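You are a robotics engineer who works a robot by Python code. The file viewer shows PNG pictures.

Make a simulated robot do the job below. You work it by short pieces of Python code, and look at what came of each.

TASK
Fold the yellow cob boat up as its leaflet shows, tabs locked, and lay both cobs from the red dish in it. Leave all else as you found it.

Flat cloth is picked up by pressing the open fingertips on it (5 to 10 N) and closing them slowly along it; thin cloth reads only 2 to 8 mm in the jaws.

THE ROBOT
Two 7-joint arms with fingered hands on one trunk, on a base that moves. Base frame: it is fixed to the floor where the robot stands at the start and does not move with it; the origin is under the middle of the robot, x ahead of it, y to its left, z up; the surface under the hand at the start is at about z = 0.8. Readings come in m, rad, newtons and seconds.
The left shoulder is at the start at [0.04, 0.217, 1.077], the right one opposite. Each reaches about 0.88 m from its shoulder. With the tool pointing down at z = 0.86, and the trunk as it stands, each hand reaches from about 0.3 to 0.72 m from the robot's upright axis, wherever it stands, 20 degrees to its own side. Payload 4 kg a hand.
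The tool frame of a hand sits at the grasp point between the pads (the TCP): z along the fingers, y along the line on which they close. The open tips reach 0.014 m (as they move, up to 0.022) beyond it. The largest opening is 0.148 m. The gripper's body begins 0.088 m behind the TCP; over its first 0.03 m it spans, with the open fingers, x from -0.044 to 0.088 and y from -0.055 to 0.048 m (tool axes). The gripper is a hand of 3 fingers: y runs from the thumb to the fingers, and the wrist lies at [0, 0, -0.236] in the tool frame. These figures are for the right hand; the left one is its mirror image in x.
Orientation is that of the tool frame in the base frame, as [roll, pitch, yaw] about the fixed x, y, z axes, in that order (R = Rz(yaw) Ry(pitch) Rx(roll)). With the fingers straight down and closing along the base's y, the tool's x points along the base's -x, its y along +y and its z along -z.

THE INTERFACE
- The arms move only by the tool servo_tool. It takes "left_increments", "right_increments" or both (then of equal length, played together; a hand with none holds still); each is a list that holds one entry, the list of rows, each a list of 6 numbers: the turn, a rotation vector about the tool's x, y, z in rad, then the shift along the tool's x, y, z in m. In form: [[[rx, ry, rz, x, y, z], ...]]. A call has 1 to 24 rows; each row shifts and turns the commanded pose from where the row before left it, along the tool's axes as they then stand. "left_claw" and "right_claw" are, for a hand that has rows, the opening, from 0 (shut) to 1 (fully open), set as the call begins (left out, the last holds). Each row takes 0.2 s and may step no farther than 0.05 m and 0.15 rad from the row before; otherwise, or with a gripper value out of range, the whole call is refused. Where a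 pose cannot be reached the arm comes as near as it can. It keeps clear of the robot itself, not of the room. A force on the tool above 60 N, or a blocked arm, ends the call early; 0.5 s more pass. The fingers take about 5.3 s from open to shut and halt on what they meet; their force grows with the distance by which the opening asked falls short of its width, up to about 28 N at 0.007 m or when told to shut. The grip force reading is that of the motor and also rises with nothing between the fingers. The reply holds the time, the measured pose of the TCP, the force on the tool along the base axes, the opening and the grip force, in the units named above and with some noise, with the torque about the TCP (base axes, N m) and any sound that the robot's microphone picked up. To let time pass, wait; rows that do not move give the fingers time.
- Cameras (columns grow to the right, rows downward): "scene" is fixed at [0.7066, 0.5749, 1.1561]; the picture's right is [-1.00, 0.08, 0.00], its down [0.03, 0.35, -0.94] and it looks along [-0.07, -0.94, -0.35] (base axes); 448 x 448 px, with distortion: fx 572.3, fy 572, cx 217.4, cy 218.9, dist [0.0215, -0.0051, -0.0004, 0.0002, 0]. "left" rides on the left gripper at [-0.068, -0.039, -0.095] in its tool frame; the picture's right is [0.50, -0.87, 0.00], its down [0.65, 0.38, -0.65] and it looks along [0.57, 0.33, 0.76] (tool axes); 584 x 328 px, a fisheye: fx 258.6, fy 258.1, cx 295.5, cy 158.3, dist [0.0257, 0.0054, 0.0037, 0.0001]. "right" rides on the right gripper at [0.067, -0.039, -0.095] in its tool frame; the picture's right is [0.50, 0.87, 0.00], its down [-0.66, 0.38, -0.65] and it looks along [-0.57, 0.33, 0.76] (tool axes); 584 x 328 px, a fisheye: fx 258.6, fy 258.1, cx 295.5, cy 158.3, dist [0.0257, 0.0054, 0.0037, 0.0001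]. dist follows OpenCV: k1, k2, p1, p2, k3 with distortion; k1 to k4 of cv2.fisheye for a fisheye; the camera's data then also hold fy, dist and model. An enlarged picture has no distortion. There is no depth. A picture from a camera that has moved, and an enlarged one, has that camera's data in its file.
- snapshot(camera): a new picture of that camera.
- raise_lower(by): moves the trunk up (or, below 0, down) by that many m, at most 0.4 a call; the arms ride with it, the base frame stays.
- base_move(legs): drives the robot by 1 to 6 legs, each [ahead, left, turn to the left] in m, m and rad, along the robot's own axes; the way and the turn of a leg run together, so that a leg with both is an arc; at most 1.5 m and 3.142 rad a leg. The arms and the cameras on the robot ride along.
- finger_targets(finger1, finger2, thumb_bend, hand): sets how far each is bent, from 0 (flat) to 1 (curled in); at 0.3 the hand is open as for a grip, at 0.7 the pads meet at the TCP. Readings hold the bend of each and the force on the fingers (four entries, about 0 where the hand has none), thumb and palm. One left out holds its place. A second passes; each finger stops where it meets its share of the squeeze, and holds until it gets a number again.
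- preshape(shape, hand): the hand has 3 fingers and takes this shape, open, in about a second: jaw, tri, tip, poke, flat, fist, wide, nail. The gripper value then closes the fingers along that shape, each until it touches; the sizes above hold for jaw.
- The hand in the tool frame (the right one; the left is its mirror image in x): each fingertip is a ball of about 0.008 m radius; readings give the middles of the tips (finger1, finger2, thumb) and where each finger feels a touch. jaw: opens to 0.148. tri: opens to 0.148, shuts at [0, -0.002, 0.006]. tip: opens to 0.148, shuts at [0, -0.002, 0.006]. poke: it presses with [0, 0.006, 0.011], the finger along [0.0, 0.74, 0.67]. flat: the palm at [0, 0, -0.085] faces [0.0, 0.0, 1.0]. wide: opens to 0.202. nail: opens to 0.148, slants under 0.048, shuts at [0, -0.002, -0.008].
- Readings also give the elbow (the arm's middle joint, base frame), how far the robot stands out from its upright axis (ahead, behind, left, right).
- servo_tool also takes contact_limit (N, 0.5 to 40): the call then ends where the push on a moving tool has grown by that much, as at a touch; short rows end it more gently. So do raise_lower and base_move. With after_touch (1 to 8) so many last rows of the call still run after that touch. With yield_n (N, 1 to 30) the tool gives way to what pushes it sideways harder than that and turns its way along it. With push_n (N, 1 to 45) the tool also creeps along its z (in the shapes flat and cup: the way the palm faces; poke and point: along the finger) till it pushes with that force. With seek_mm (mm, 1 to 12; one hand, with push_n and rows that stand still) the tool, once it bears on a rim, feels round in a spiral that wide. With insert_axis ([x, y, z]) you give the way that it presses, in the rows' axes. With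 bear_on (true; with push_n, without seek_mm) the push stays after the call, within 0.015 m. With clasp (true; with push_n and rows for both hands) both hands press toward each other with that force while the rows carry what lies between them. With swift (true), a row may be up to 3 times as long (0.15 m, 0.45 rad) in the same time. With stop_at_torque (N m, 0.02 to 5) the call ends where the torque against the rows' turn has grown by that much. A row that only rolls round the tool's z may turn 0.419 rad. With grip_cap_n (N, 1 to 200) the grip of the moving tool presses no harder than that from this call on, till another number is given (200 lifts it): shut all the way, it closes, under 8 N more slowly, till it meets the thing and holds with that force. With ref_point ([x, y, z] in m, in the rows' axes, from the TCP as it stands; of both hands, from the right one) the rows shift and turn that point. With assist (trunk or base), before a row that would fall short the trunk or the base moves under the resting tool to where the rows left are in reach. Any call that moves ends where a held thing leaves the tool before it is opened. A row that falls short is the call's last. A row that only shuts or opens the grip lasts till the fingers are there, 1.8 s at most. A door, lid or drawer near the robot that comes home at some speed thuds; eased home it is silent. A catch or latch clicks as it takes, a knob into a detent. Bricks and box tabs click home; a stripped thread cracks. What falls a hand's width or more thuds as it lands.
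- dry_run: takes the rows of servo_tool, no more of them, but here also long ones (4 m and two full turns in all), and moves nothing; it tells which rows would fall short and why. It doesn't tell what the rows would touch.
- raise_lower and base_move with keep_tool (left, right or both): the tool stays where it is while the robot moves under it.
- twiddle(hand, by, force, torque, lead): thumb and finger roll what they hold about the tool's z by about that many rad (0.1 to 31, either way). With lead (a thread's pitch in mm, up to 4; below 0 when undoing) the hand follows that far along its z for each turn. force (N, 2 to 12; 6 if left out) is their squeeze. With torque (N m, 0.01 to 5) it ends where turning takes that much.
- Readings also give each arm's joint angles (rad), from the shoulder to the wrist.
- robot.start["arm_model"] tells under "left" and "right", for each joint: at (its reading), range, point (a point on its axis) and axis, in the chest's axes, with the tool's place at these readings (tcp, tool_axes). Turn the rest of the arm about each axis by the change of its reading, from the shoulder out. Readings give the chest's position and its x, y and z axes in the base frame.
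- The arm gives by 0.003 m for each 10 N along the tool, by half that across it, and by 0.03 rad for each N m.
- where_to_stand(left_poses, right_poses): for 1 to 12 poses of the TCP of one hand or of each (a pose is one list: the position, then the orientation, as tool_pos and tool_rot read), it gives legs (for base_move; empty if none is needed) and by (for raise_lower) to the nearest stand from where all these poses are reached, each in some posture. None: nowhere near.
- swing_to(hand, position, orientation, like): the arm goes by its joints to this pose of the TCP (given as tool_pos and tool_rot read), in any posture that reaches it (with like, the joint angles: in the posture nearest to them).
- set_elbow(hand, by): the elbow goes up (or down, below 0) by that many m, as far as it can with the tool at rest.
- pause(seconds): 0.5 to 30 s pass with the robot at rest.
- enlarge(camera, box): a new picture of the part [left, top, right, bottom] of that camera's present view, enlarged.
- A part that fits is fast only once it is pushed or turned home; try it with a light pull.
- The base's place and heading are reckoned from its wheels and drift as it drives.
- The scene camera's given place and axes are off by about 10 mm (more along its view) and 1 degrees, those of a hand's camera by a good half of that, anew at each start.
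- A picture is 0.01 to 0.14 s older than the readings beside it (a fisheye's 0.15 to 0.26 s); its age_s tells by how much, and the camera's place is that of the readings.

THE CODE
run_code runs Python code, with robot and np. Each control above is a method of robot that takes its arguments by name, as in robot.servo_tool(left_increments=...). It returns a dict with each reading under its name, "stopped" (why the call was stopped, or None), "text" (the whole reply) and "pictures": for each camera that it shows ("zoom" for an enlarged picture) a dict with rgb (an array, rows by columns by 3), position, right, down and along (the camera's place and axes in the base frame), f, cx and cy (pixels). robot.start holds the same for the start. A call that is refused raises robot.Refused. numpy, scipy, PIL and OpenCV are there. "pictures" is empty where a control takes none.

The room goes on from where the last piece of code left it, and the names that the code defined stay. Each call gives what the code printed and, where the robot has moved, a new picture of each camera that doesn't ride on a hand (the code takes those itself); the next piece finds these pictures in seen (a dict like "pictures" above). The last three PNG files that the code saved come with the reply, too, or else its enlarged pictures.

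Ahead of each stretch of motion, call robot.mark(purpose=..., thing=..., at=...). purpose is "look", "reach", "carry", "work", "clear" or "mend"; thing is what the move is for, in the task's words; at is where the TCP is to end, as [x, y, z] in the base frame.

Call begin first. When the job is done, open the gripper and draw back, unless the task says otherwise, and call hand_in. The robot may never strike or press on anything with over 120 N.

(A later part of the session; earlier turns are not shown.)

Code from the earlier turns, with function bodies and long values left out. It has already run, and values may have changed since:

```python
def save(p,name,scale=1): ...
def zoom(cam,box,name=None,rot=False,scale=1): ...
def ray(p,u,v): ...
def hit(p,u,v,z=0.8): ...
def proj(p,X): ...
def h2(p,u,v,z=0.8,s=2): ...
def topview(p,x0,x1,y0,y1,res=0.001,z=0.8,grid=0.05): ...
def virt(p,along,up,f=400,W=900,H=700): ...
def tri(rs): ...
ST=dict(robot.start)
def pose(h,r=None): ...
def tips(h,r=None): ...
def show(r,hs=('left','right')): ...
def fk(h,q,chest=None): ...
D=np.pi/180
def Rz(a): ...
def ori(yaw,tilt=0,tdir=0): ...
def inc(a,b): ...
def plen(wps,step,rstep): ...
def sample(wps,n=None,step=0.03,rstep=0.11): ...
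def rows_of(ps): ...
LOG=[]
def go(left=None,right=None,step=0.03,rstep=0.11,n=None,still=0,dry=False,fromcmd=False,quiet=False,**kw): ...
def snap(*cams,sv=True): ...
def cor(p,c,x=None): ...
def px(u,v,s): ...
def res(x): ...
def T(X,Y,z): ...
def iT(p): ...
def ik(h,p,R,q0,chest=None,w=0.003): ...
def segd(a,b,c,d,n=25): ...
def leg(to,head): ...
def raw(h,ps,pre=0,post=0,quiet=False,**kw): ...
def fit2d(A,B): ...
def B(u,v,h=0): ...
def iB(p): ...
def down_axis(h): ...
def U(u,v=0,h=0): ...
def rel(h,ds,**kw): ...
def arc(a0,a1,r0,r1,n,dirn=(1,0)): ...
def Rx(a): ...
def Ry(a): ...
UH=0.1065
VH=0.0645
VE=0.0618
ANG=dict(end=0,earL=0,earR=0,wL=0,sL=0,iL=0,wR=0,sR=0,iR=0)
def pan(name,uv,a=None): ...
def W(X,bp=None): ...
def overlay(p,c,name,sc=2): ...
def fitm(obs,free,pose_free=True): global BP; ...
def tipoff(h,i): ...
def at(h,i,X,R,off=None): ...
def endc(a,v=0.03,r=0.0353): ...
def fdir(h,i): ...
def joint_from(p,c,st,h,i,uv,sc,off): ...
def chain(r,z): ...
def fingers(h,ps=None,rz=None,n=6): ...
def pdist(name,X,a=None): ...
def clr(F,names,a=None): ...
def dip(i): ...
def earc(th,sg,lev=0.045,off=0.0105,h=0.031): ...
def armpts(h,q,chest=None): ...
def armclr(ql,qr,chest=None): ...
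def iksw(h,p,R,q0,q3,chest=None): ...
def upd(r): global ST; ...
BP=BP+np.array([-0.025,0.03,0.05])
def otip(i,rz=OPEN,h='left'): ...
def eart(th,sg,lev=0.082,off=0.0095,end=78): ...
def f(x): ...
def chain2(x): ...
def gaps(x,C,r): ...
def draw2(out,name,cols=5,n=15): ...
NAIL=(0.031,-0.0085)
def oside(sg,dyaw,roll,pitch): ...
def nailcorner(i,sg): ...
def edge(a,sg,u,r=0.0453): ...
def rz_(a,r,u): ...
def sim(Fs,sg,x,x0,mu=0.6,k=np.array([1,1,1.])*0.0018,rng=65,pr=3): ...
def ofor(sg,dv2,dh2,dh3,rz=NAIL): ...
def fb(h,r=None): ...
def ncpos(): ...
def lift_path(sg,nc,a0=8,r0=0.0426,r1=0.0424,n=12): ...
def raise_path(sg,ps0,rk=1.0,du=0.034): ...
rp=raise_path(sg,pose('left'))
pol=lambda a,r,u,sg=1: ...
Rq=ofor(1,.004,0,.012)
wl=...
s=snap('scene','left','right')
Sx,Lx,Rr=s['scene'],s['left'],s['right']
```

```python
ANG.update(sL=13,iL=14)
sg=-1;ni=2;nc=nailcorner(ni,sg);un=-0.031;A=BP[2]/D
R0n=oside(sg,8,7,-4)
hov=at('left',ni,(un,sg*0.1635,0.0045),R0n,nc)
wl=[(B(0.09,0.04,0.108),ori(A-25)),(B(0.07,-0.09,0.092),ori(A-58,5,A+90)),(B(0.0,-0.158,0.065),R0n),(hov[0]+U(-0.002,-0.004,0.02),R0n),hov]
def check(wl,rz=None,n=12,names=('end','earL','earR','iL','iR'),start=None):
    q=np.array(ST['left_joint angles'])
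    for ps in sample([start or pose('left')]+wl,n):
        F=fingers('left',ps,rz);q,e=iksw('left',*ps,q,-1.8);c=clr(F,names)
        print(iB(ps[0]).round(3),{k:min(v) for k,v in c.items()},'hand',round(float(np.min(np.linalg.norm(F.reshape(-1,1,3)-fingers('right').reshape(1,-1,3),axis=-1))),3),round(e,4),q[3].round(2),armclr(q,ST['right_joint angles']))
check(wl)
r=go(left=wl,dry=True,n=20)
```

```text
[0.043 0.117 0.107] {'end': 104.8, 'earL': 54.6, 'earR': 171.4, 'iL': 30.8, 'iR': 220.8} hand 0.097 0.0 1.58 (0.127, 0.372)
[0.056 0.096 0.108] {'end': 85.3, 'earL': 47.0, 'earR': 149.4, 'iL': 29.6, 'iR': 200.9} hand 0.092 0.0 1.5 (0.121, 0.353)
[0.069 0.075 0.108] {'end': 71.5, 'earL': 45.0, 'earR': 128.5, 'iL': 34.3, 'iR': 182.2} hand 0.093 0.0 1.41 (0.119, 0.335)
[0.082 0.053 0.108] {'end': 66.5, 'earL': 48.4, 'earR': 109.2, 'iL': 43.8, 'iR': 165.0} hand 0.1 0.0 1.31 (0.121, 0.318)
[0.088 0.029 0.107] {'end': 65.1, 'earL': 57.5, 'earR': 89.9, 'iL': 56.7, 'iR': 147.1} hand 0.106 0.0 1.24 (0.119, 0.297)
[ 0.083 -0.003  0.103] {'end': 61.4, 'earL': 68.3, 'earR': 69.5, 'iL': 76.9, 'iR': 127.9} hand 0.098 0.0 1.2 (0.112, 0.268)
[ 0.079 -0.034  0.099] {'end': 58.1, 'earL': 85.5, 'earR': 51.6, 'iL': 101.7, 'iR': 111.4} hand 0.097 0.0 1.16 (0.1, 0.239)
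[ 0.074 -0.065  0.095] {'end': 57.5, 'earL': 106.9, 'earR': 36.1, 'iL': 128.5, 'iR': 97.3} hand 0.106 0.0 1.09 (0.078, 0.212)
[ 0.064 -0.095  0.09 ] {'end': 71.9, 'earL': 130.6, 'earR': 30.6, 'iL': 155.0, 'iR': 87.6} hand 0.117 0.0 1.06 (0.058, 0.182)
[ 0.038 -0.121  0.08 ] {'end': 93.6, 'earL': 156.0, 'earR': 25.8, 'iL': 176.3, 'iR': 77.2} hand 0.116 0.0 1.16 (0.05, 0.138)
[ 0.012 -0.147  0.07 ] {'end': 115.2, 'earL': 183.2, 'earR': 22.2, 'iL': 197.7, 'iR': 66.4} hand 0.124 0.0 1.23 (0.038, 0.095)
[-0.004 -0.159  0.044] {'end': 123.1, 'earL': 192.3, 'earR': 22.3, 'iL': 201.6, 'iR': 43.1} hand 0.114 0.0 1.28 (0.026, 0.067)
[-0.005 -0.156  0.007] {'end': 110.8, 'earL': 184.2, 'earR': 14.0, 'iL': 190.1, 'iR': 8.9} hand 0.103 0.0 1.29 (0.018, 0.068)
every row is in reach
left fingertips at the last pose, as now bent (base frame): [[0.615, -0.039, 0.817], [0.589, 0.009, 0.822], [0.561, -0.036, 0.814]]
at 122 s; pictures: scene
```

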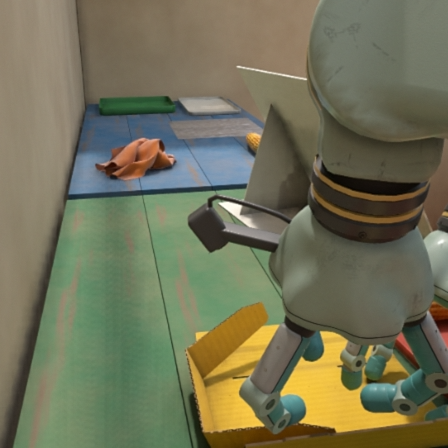

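```python
robot.mark(purpose='reach',thing='yellow cob boat',at=list(hov[0]))
go(left=wl,n=21,fromcmd=True)
print(ncpos(),iB(tips('left')),armclr(ST['left_joint angles'],ST['right_joint angles']))
s=snap('scene','left','right',sv=False)
overlay(s['scene'],'scene','z1.png');overlay(s['left'],'left','z2.png')
```

```text
t 126.7 stopped: None
left pos [0.5846, -0.0221, 0.8071] rot [3.028, -0.081, 2.052] F [0.3, 0.2, -0.4] w 0.0479 gf 0.1 ff [0.0, 0.1, 0.0, 0.1, 0.0, 0.0] bend [0.61, 0.61, 0.5]
  tips(tool) [[-0.0281, 0.0154, -0.007], [0.0266, 0.0145, -0.0077], [0.0007, -0.0321, -0.008]] elbow [0.4707, 0.2035, 1.1034] q [1.677, 0.414, -1.888, 1.299, -2.026, 1.73, -1.859]
  * right_still pressing with 15
  * right_touch [[0.0432, 0.019, 0.0147], None, [0.0048, -0.0498, 0.0137]]
  * left joints allow a turn about the tool's z of [1.047, -4.712]
[-0.0331 -0.1643  0.003 ] [[ 0.0185 -0.1784  0.0123]
 [-0.0031 -0.1284  0.0173]
 [-0.0363 -0.1694  0.0103]] (0.021, 0.068)
snap 35
at 127 s; pictures: scene, z1.png, z2.png
```

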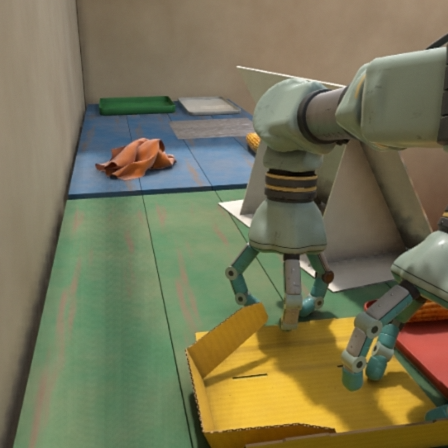

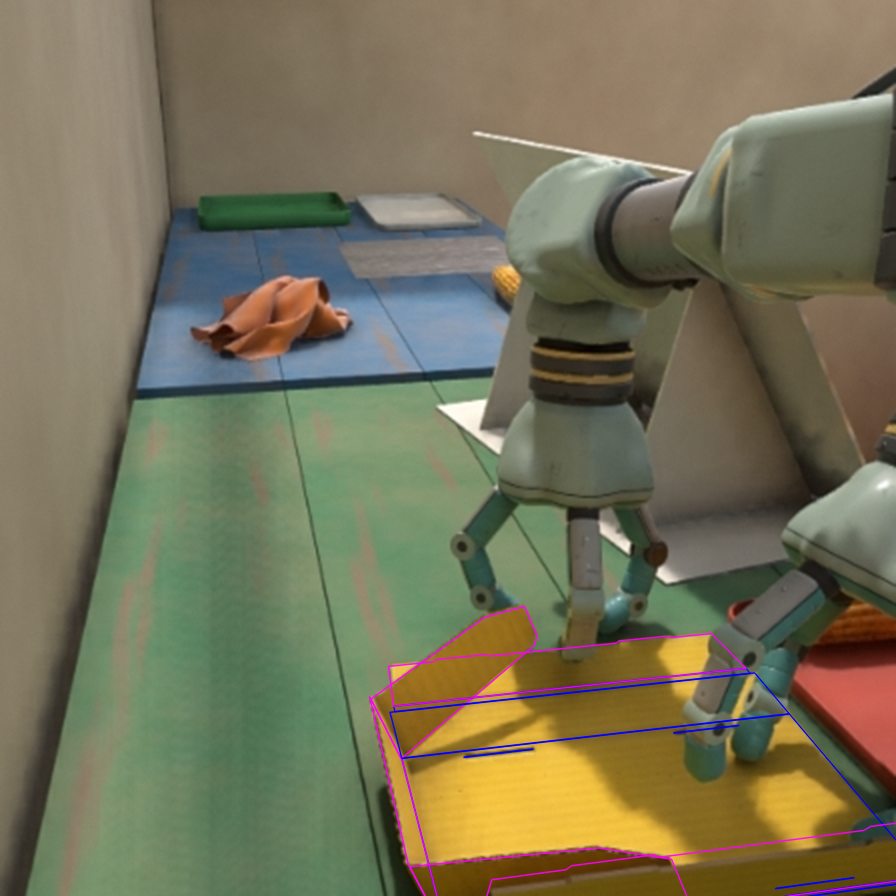

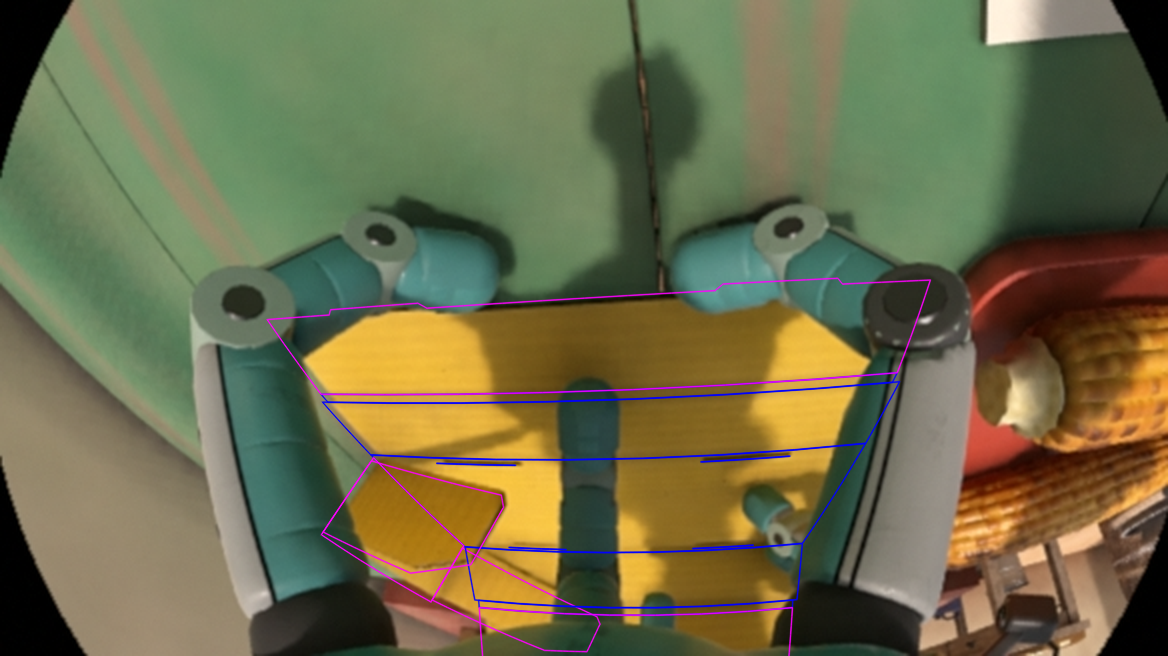

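```python
p0,Rc=pose('left');dv=0.0128
robot.mark(purpose='work',thing='yellow cob boat',at=list(p0+U(0,dv,-0.003)))
raw('left',sample([(p0,Rc),(p0+U(0.002,dv),Rc)],7),pre=5,post=2,push_n=3,bear_on=True,insert_axis=down_axis('left'))
print(ncpos(),fb('left'),iB(tips('left')))
Zx=zoom('left',[300,80,420,200],'z1.png',False,1.5)
if abs(fb('left')[1])>2.2:
    rel('left',[(0,.0011,0),(0,.0005,.0015),(0,.0003,.002),(0,.0003,.002),(0,.0005,.0025)],post=2)
    print(ncpos(),fb('left'),iB(tips('left')))
    Zx=zoom('left',[300,80,420,200],'z2.png',False,1.5)
```

```text
t 129.8 stopped: None
left pos [0.5846, -0.0124, 0.803] rot [3.029, -0.079, 2.056] F [1.4, -5.0, 2.1] w 0.0479 gf 0.0 ff [0.1, 0.0, 0.0, 0.0, 7.1, 0.0] bend [0.61, 0.61, 0.49]
  tips(tool) [[-0.0281, 0.0154, -0.007], [0.0266, 0.0145, -0.0077], [-0.0001, -0.0318, -0.0071]] elbow [0.4746, 0.2187, 1.1016] q [1.674, 0.449, -1.89, 1.335, -2.032, 1.716, -1.845]
  * left_mean force [0.68, -4.89, 2.71]
  * left_still pressing with 3
  * left_touch [None, None, [0.0014, -0.0302, -0.0001]]
  * right_mean force [-1.18, -0.04, 14.91]
  * right_still pressing with 15
  * right_touch [[0.0432, 0.0201, 0.0158], None, [0.0053, -0.0499, 0.0146]]
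  * left joints allow a turn about the tool's z of [1.222, -5.236]
[-0.0316 -0.1552 -0.002 ] [ 0.2259 -4.9319  2.71  ] [[ 0.0195 -0.1686  0.0082]
 [-0.0023 -0.1187  0.0132]
 [-0.0347 -0.1604  0.0053]]
t 131.8 stopped: None
left pos [0.5852, -0.0095, 0.8097] rot [3.028, -0.079, 2.056] F [0.9, -5.2, -0.3] w 0.0482 gf 0.1 ff [0.0, 0.0, 0.0, 0.0, 5.5, 0.1] bend [0.61, 0.61, 0.5]
  tips(tool) [[-0.0281, 0.0154, -0.007], [0.0266, 0.0145, -0.0077], [0.0002, -0.0318, -0.0067]] elbow [0.4719, 0.2192, 1.1067] q [1.688, 0.456, -1.892, 1.347, -2.03, 1.724, -1.847]
  * left_mean force [1.76, -5.62, -0.34]
  * left_touch [None, None, [0.0048, -0.0279, 0.0016]]
  * right_mean force [-0.49, 0.42, 15.43]
  * right_still pressing with 15
  * right_touch [[0.0441, 0.0209, 0.0142], None, [0.0047, -0.0498, 0.014]]
  * left joints allow a turn about the tool's z of [1.222, -5.236]
[-0.0308 -0.1521  0.0043] [ 1.234  -5.7584 -0.34  ] [[ 0.0203 -0.1658  0.015 ]
 [-0.0014 -0.1158  0.0199]
 [-0.0339 -0.1573  0.0116]]
at 132 s; pictures: scene, z1.png, z2.png
```

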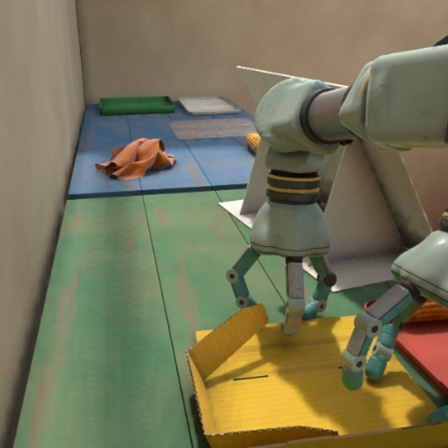

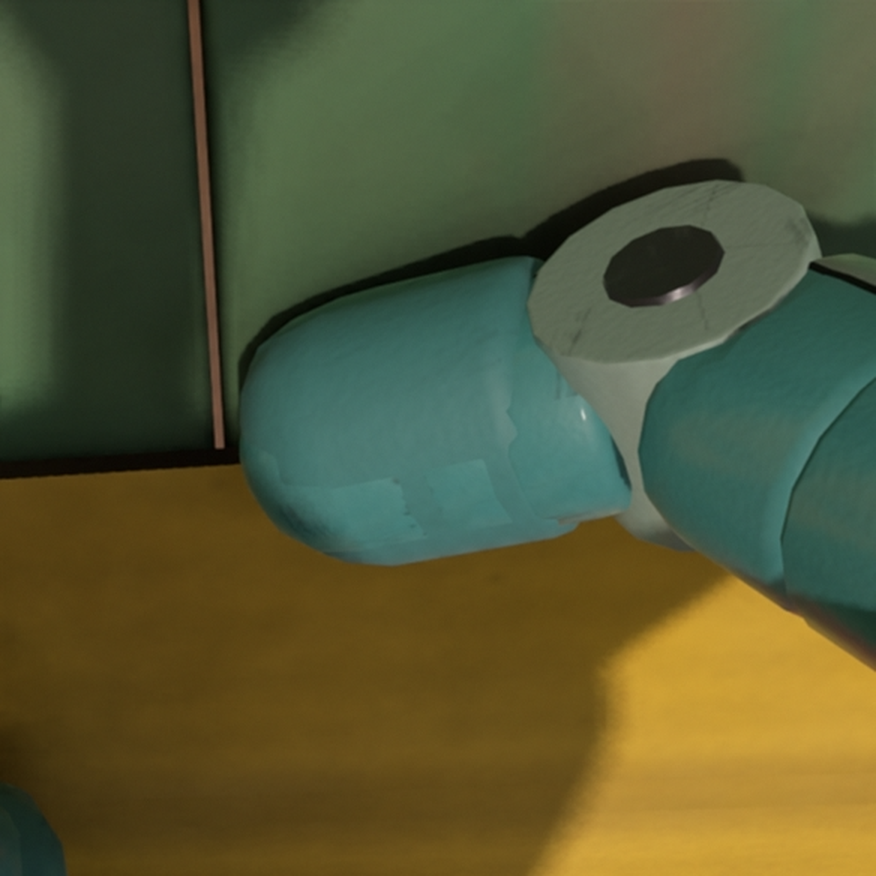

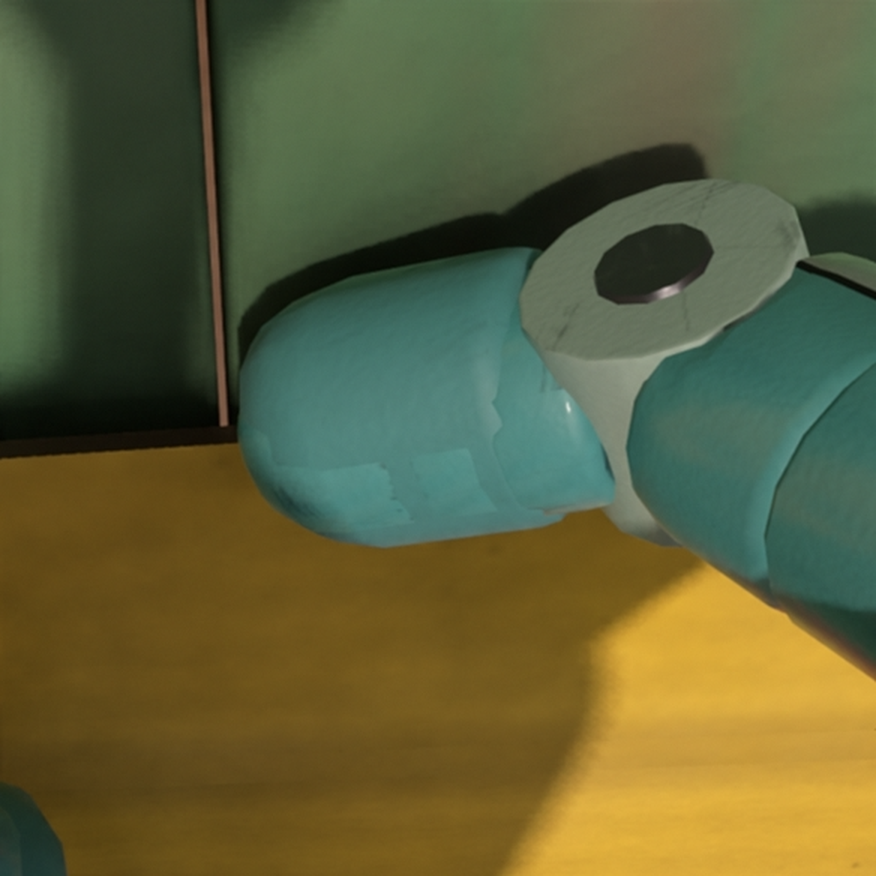

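```python
ps=[at('left',0,edge(a,sg,un,0.0426-0.0006*(a-8)/58),oside(sg,8,7,-4+10*(a-8)/58),nc) for a in np.linspace(8,66,10)]
robot.mark(purpose='work',thing='yellow cob boat',at=list(ps[-1][0]))
raw('left',ps)
print(ncpos(),fb('left'),iB(tips('left')),armclr(ST['left_joint angles'],ST['right_joint angles']))
s=snap('scene','left','right',sv=False);ANG.update(sR=34,iR=34)
overlay(s['scene'],'scene','z1.png');overlay(s['left'],'left','z2.png');overlay(s['right'],'right','z3.png')
```

```text
t 134.2 stopped: None
left pos [0.5817, 0.0174, 0.8395] rot [-3.093, -0.148, 2.036] F [-0.2, 0.0, -0.8] w 0.048 gf 0.1 ff [0.1, 0.1, 0.1, 0.0, 0.1, 0.0] bend [0.61, 0.61, 0.5]
  tips(tool) [[-0.0281, 0.0154, -0.007], [0.0266, 0.0145, -0.0077], [0.0, -0.0313, -0.0081]] elbow [0.4745, 0.2323, 1.1191] q [1.73, 0.49, -1.897, 1.234, -1.881, 1.848, -2.093]
  * right_still pressing with 15
  * right_touch [[0.0449, 0.021, 0.0148], None, [0.0048, -0.0493, 0.0136]]
  * left joints allow a turn about the tool's z of [0.873, -5.411]
[-0.0315 -0.1251  0.0402] [-0.1991  0.0185 -0.8   ] [[ 0.02   -0.1387  0.0403]
 [-0.0004 -0.0888  0.0491]
 [-0.0333 -0.1303  0.0478]] (0.047, 0.122)
snap 36
at 134 s; pictures: scene, z1.png, z2.png, z3.png
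```

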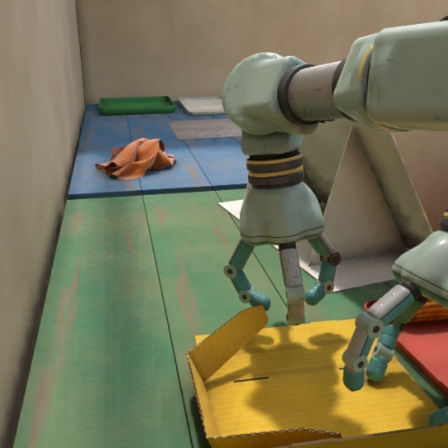

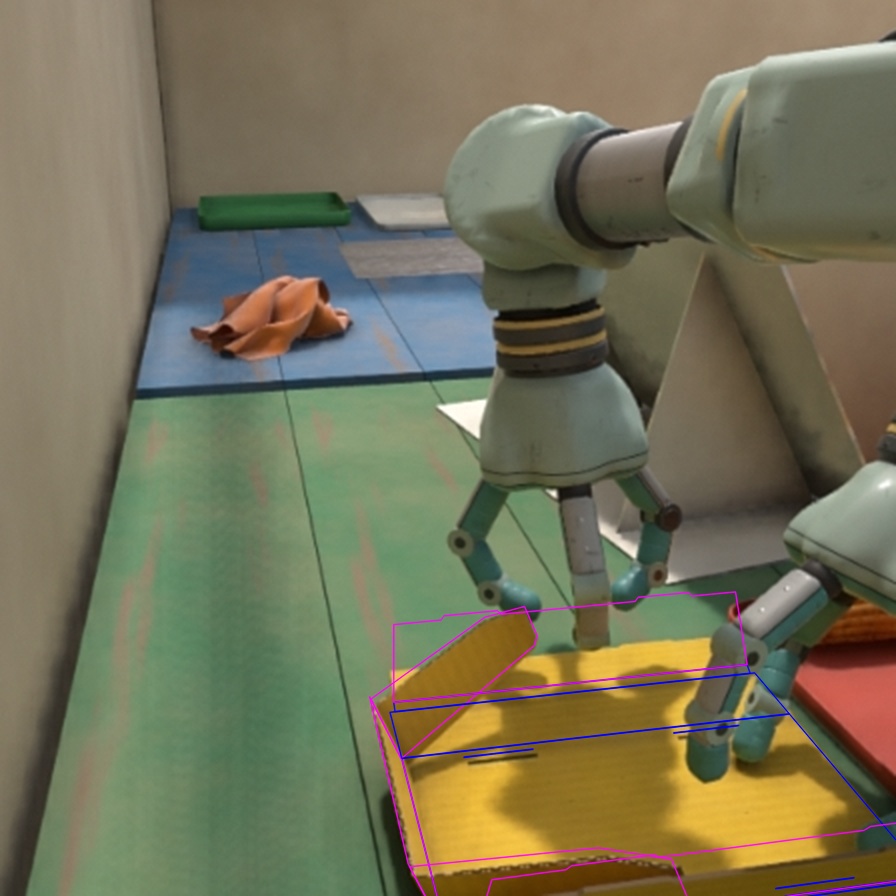

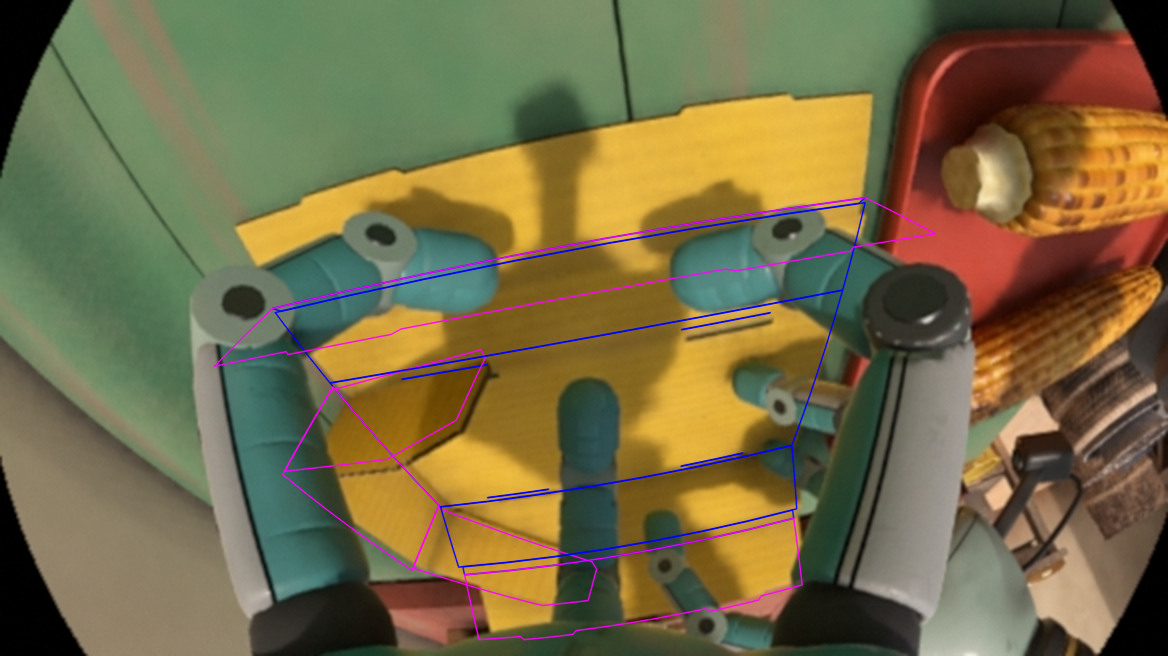

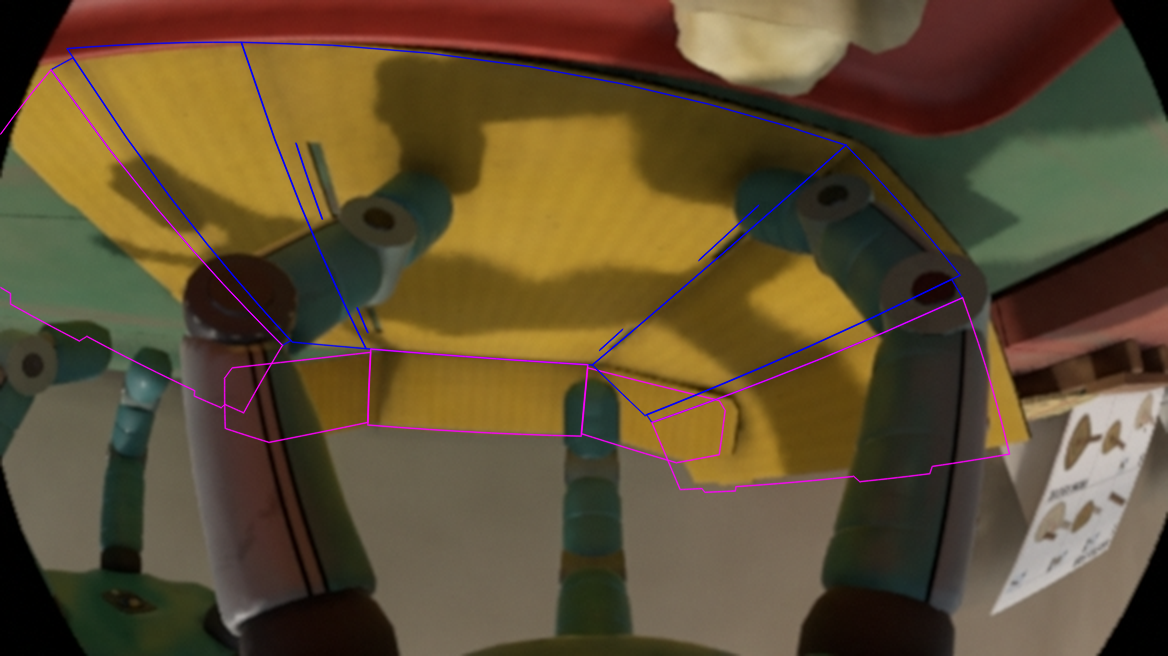

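```python
Sx,Lx,Rr=s['scene'],s['left'],s['right'];ANG.update(sR=2,iR=2)
fitm([('scene',Sx,2,(469,763),'base',(.075,-.0593)),('scene',Sx,2,(537,755),'base',(.0383,-.0593)),('left',Lx,2,(686,339),'base',(-.0383,-.0593)),('left',Lx,2,(773,321),'base',(-.075,-.0593)),('left',Lx,2,(498,374),'base',(.0383,-.0593)),
('right',Rr,2,(313,143),'base',(-.075,-.0593)),('right',Rr,2,(339,216),'base',(-.0383,-.0593)),('right',Rr,2,(716,256),'base',(-.0383,.0593)),
('left',Lx,2,(872,94),'iR',(-.1005,-.1555)),('left',Lx,2,(236,228),'iR',(.1005,-.1555)),('left',Lx,2,(406,173),'iR',(.0394,-.1555)),('left',Lx,2,(680,115),'iR',(-.0394,-.1555)),('scene',Sx,2,(391,671),'iR',(.1005,-.1555))],['sR'])
print(iB(tips('right')));show(ST,['right'])
for r in LOG[-8:]: print(r['clock'],r['right_tool_pos'],r['right_ft_force'],r['right_fingertips'])
```

```text
BP [0.5835 0.0861 0.8012] 6.05 {'end': 68.5, 'earL': 68.1, 'earR': 63.3, 'wL': 42.3, 'sL': 13, 'iL': 14, 'wR': 0, 'sR': -0.4, 'iR': 2} res mm [1.3 1.7 0.1 0.2 0.5 1.4 0.7 1.5 1.2 2.5 1.9 0.8 0.2]
[[-0.0858  0.0469  0.0118]
 [-0.0153  0.0211  0.0466]
 [-0.0638 -0.0331  0.0115]]
t 134.2 stopped: None
right pos [0.5143, 0.1463, 0.8292] rot [2.855, 0.45, 2.92] F [-1.2, 2.5, 15.2] w 0.0774 gf 0.0 ff [6.2, 0.0, 0.0, 0.0, 9.1, 0.0] bend [0.48, 0.49, 0.49]
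  tips(tool) [[0.0417, 0.0246, 0.005], [-0.041, 0.0226, 0.0058], [-0.0001, -0.047, 0.0053]] elbow [0.2741, -0.1485, 1.0301] q [1.421, -0.349, -1.543, 1.339, -2.571, 1.504, 2.555]
  * right_still pressing with 15
  * right_touch [[0.0449, 0.021, 0.0148], None, [0.0048, -0.0493, 0.0136]]
  * left joints allow a turn about the tool's z of [0.873, -5.411]
112.2 [0.5145, 0.1448, 0.8291] [2.0, -3.4, 15.4] [[0.0398, 0.0231, 0.0059], [-0.041, 0.0226, 0.0058], [0.0002, -0.0457, 0.0056]]
115.9 [0.5145, 0.1453, 0.8292] [1.4, -2.0, 14.1] [[0.0398, 0.0231, 0.0059], [-0.041, 0.0226, 0.0058], [0.0007, -0.0465, 0.0053]]
119.4 [0.5157, 0.1433, 0.8292] [2.2, -1.1, 14.0] [[0.0406, 0.0254, 0.0059], [-0.041, 0.0226, 0.0058], [0.0007, -0.0465, 0.0053]]
121.9 [0.5146, 0.1444, 0.8281] [1.4, 0.8, 14.8] [[0.0417, 0.0228, 0.006], [-0.041, 0.0226, 0.0058], [0.0002, -0.0464, 0.0062]]
126.7 [0.5143, 0.1446, 0.828] [-1.0, -0.4, 14.4] [[0.04, 0.0216, 0.0046], [-0.041, 0.0226, 0.0058], [-0.0004, -0.0456, 0.006]]
129.8 [0.5147, 0.1439, 0.8288] [-1.1, -0.5, 14.9] [[0.0399, 0.0228, 0.0063], [-0.041, 0.0226, 0.0058], [0.0, -0.045, 0.0058]]
131.8 [0.5154, 0.1455, 0.8288] [-1.0, 0.7, 16.3] [[0.0412, 0.0241, 0.0062], [-0.041, 0.0226, 0.0058], [0.0004, -0.0469, 0.0058]]
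134.2 [0.5143, 0.1463, 0.8292] [-1.2, 2.5, 15.2] [[0.0417, 0.0246, 0.005], [-0.041, 0.0226, 0.0058], [-0.0001, -0.047, 0.0053]]
at 134 s; pictures: none, as the robot has not moved
```

```python
A=BP[2]/D;nc=nailcorner(ni,sg);R0n=oside(sg,8,7,-4)
hov=at('left',ni,(un,sg*0.1625,0.004),R0n,nc)
robot.mark(purpose='mend',thing='yellow cob boat',at=list(hov[0]))
go(left=[(hov[0]+U(0,0,0.012),R0n),hov],step=0.012,quiet=True)
raw('right',None,pre=3,push_n=23,bear_on=True,insert_axis=down_axis('right'))
p0,Rc=pose('left');print(ncpos());dv=-0.1555+0.0025-ncpos()[1]
raw('left',sample([(p0,Rc),(p0+U(0,dv),Rc)],5),pre=4,post=2,push_n=3,bear_on=True,insert_axis=down_axis('left'))
print(ncpos(),fb('left'))
def axis_of(h,d): d=np.array(d,float);return [float(x) for x in pose(h)[1].T@d/np.linalg.norm(d)]
if abs(fb('left')[1])>2.2:
    robot.mark(purpose='work',thing='yellow cob boat',at=list(pose('left')[0]+U(0,0.006,0.025)))
    rel('left',[(0,.0005,0),(0,.0005,.0015),(0,.0003,.0025),(0,.0004,.004),(0,.0007,.004),(0,.001,.004),(0,.0013,.0045),(0,.0016,.0045)],push_n=5,bear_on=True,insert_axis=axis_of('left',U(0,1,0)))
    print(ncpos(),fb('left'),iB(tips('left')))
s=snap('scene','left','right')
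```

```text
t 136.5 stopped: None
right pos [0.5139, 0.1462, 0.8288] rot [2.855, 0.451, 2.923] F [0.7, 2.0, 22.4] w 0.0765 gf 0.1 ff [10.6, 0.0, 0.0, 0.0, 12.2, 0.0] bend [0.49, 0.49, 0.49]
  tips(tool) [[0.0407, 0.0229, 0.0057], [-0.041, 0.0226, 0.0058], [-0.0001, -0.047, 0.0053]] elbow [0.2737, -0.1477, 1.0256] q [1.419, -0.349, -1.545, 1.335, -2.573, 1.501, 2.55]
  * left_mean force [0.13, -0.24, 0.16]
  * right_mean force [0.18, 1.61, 19.43]
  * right_still pressing with 23
  * right_touch [[0.0431, 0.0199, 0.0144], None, [0.0052, -0.0497, 0.0147]]
  * right joints allow a turn about the tool's z of [0.698, -5.934]
[-0.0302 -0.16    0.0017]
t 139.1 stopped: None
left pos [0.5841, -0.0079, 0.8034] rot [3.034, -0.088, 2.071] F [2.0, -3.9, 3.7] w 0.048 gf 0.0 ff [0.0, 0.1, 0.1, 0.0, 6.7, 0.0] bend [0.61, 0.61, 0.5]
  tips(tool) [[-0.0281, 0.0154, -0.007], [0.0266, 0.0145, -0.0077], [0.0, -0.0313, -0.0081]] elbow [0.4694, 0.2175, 1.1027] q [1.677, 0.452, -1.901, 1.33, -2.016, 1.717, -1.845]
  * left_mean force [1.43, -4.24, 3.66]
  * left_still pressing with 3
  * left_touch [None, None, [0.0019, -0.0289, -0.0004]]
  * right_mean force [-1.26, 2.21, 22.68]
  * right_still pressing with 23
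  * right_touch [[0.0424, 0.0213, 0.0152], None, [0.0048, -0.05, 0.0137]]
  * left joints allow a turn about the tool's z of [1.222, -5.236]
[-0.0306 -0.1573 -0.0004] [ 0.9752 -4.3671  3.66  ]
t 141.3 stopped: None
left pos [0.5828, -0.0049, 0.8265] rot [3.035, -0.084, 2.073] F [1.1, -5.3, 0.6] w 0.0485 gf 0.0 ff [0.0, 0.0, 0.1, 0.1, 5.5, 0.1] bend [0.61, 0.61, 0.44]
  tips(tool) [[-0.0281, 0.0154, -0.007], [0.0266, 0.0145, -0.0077], [0.0007, -0.0318, -0.0047]] elbow [0.4716, 0.2226, 1.1179] q [1.723, 0.464, -1.902, 1.353, -2.002, 1.749, -1.855]
  * left_still pressing with 5
  * left_touch [None, None, [0.0046, -0.0282, 0.004]]
  * right_still pressing with 23
  * right_touch [[0.0432, 0.0192, 0.0155], None, [0.0051, -0.0498, 0.014]]
  * left joints allow a turn about the tool's z of [1.047, -5.236]
[-0.032  -0.1534  0.0194] [ 0.5353 -5.3864  0.6   ] [[ 0.0193 -0.1676  0.0315]
 [-0.0026 -0.1178  0.0367]
 [-0.0351 -0.1586  0.0266]]
snap 37
at 141 s; pictures: scene, scene.png, left.png, right.png
```

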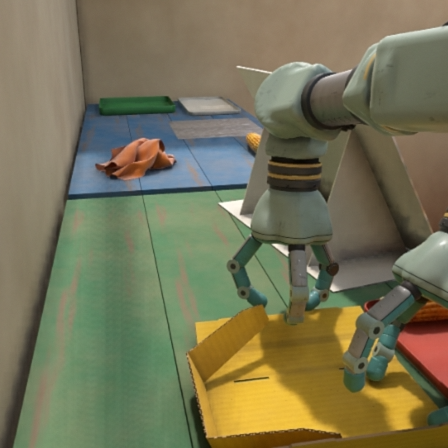

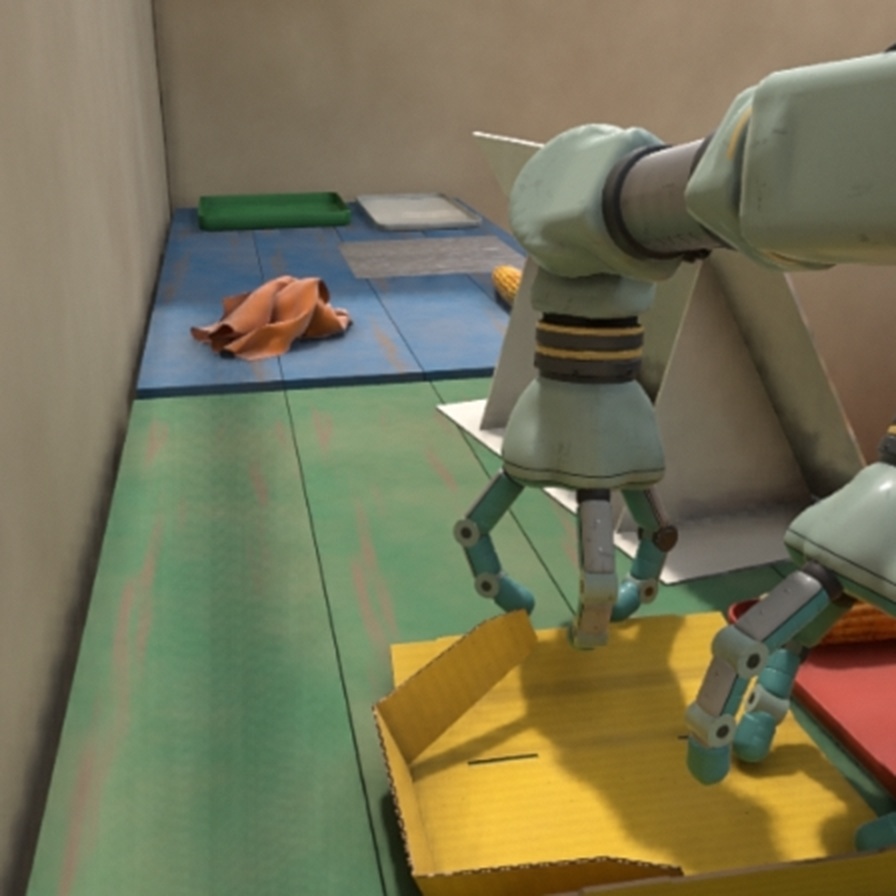

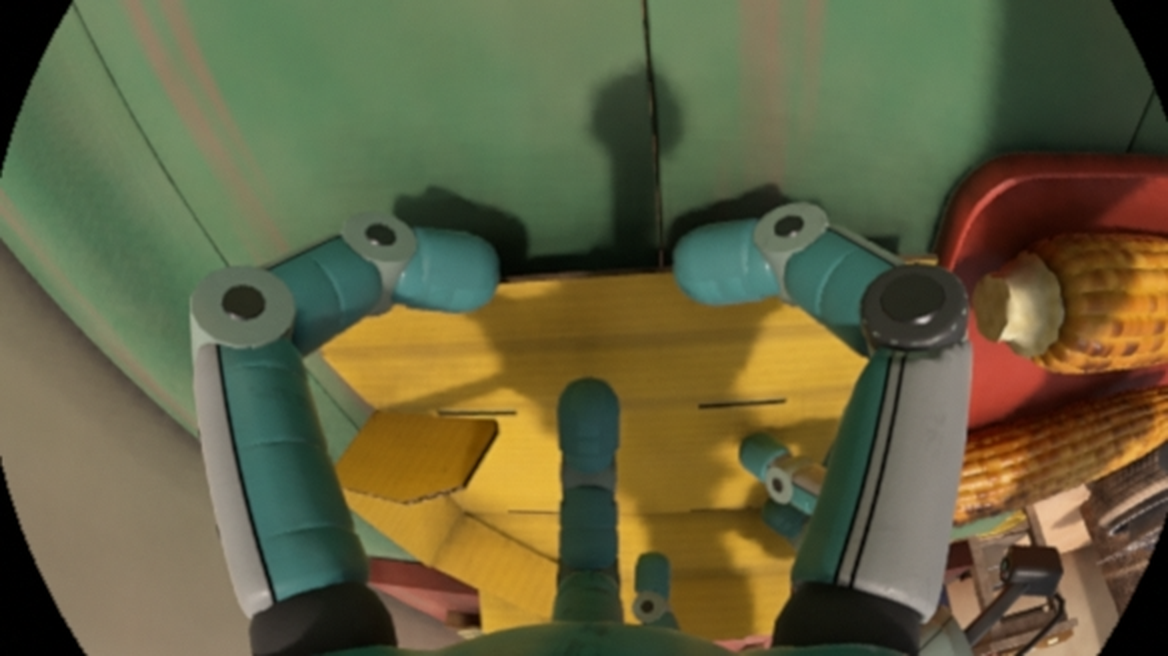

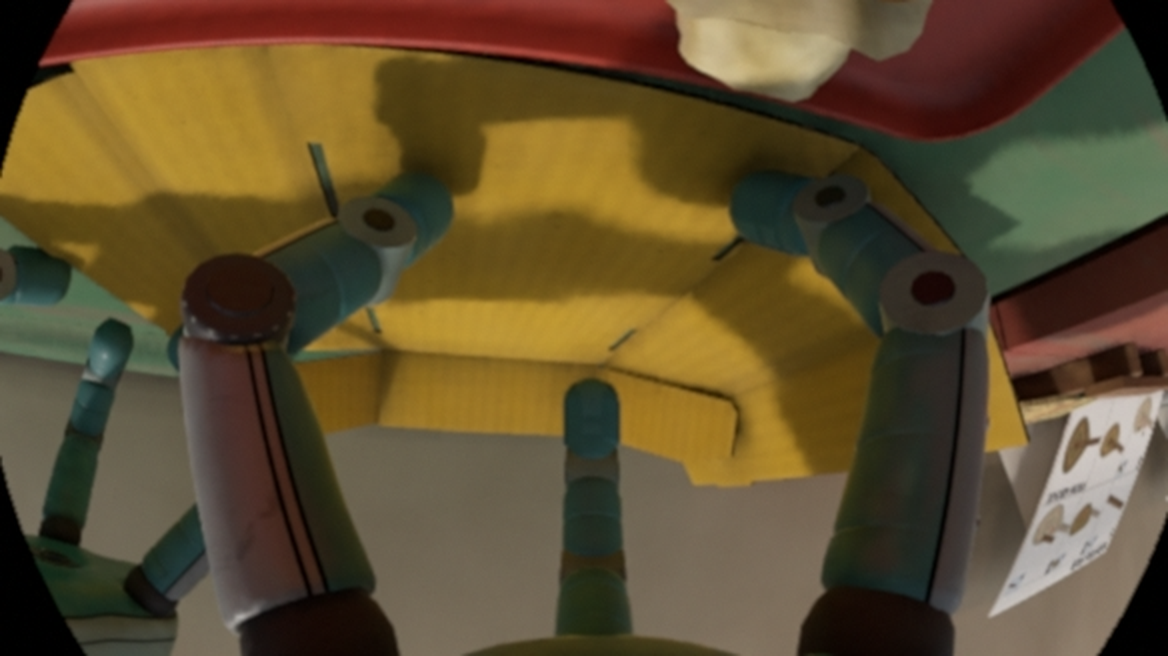

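```python
import inspect
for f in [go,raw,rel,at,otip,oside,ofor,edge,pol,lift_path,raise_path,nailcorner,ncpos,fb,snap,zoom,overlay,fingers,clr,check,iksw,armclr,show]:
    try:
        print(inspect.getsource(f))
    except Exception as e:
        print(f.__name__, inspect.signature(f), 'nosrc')
snap('scene','left','right')
```

```text
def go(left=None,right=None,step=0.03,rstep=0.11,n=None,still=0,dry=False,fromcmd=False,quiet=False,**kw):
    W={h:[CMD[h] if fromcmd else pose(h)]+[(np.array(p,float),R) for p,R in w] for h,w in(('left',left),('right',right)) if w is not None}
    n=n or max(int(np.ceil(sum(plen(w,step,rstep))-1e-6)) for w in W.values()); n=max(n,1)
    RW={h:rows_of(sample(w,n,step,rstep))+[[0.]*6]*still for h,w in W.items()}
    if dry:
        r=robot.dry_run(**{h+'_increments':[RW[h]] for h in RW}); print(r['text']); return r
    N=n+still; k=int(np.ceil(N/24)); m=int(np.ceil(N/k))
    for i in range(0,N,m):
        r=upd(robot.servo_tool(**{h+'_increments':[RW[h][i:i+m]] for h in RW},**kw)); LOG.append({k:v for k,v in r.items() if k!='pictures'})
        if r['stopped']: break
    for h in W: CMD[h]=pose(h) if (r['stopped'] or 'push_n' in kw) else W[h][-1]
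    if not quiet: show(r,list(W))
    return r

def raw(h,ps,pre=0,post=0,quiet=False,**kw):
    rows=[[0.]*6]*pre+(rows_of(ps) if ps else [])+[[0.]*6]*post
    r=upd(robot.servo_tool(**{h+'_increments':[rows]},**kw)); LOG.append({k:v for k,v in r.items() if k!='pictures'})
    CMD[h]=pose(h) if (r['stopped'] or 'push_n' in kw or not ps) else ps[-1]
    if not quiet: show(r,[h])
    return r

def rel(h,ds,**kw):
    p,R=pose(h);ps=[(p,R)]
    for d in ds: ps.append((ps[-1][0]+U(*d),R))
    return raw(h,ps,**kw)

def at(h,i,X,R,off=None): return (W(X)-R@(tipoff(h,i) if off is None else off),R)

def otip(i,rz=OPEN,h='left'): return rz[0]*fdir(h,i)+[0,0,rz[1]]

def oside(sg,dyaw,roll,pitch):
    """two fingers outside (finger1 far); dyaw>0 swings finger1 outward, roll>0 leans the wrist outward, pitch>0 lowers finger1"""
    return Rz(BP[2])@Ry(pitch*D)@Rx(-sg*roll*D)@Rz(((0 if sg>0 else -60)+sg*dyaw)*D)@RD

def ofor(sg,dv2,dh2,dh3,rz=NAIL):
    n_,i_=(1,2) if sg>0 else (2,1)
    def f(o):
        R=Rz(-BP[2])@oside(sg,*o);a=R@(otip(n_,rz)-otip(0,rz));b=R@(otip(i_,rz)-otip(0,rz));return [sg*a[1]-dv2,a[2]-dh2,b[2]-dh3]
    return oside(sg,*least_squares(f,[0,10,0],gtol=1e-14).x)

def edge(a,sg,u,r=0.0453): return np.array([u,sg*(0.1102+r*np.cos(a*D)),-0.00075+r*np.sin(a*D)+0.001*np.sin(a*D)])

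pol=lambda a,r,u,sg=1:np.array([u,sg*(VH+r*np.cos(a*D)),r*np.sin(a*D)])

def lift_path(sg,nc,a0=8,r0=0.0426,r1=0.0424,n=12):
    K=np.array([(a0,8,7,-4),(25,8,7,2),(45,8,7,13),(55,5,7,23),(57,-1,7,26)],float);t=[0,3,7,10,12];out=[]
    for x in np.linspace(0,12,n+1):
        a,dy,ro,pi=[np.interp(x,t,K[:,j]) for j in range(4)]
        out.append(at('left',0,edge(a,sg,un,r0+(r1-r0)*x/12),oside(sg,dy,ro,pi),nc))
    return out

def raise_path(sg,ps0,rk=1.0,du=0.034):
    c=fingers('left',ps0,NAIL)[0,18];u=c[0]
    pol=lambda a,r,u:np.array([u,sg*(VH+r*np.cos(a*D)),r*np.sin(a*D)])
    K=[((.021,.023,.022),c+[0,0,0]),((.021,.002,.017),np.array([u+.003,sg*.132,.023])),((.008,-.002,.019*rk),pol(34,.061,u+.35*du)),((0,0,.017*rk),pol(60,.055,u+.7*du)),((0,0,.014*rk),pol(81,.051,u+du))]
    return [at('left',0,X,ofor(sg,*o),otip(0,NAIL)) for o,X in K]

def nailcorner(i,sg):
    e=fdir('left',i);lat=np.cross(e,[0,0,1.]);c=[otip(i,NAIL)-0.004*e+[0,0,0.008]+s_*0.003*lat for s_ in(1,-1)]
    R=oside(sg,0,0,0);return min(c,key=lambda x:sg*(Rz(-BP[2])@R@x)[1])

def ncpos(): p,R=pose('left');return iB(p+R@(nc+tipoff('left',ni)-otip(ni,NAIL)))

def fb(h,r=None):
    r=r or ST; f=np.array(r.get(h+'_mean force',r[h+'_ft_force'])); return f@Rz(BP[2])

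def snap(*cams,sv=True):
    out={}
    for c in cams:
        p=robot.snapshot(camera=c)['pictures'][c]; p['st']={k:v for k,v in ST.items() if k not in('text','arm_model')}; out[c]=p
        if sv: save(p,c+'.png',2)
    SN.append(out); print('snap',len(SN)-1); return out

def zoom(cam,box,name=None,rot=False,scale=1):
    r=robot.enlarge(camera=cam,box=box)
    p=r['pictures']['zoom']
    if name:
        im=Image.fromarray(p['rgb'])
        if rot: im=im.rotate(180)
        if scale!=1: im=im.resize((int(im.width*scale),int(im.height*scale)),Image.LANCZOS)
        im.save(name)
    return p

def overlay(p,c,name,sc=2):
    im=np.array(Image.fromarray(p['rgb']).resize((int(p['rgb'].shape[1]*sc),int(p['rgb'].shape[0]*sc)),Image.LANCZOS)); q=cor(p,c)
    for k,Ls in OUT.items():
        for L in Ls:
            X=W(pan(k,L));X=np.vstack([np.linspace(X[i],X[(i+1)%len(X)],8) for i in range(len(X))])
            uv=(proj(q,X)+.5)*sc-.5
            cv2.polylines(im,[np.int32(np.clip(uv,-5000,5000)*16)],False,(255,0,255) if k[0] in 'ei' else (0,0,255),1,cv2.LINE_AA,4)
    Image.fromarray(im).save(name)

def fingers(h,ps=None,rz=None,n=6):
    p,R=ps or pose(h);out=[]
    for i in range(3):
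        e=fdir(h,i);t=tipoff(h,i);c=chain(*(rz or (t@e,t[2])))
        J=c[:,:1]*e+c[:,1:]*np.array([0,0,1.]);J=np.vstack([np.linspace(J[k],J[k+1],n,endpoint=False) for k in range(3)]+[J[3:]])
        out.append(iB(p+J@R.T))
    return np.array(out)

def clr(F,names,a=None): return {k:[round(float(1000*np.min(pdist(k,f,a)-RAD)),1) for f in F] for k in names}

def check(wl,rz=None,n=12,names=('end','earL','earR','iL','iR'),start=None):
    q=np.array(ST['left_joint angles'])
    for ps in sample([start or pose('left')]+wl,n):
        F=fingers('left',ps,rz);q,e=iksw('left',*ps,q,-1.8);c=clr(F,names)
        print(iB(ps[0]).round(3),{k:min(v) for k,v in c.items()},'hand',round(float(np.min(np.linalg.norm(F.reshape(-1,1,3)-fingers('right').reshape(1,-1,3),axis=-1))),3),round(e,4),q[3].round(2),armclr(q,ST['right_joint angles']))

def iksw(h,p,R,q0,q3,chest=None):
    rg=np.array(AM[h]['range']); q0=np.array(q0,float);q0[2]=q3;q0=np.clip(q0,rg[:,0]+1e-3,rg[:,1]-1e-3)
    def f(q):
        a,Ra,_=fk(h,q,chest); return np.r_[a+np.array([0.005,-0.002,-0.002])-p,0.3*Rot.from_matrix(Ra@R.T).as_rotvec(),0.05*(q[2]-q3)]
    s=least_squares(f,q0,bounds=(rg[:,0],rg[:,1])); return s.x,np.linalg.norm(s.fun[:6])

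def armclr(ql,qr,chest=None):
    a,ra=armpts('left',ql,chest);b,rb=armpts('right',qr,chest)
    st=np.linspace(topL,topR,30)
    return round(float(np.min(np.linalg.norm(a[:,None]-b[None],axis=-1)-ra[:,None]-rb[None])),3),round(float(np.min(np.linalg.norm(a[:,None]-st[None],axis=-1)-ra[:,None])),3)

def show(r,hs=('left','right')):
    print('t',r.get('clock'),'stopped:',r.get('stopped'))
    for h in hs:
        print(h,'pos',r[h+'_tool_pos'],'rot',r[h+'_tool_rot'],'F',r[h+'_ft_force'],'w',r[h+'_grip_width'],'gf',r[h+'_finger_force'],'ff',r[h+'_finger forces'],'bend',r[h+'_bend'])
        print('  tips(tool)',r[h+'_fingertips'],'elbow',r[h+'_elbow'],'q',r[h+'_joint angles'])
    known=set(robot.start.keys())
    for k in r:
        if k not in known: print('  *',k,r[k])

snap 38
at 141 s; pictures: scene.png, left.png, right.png
```

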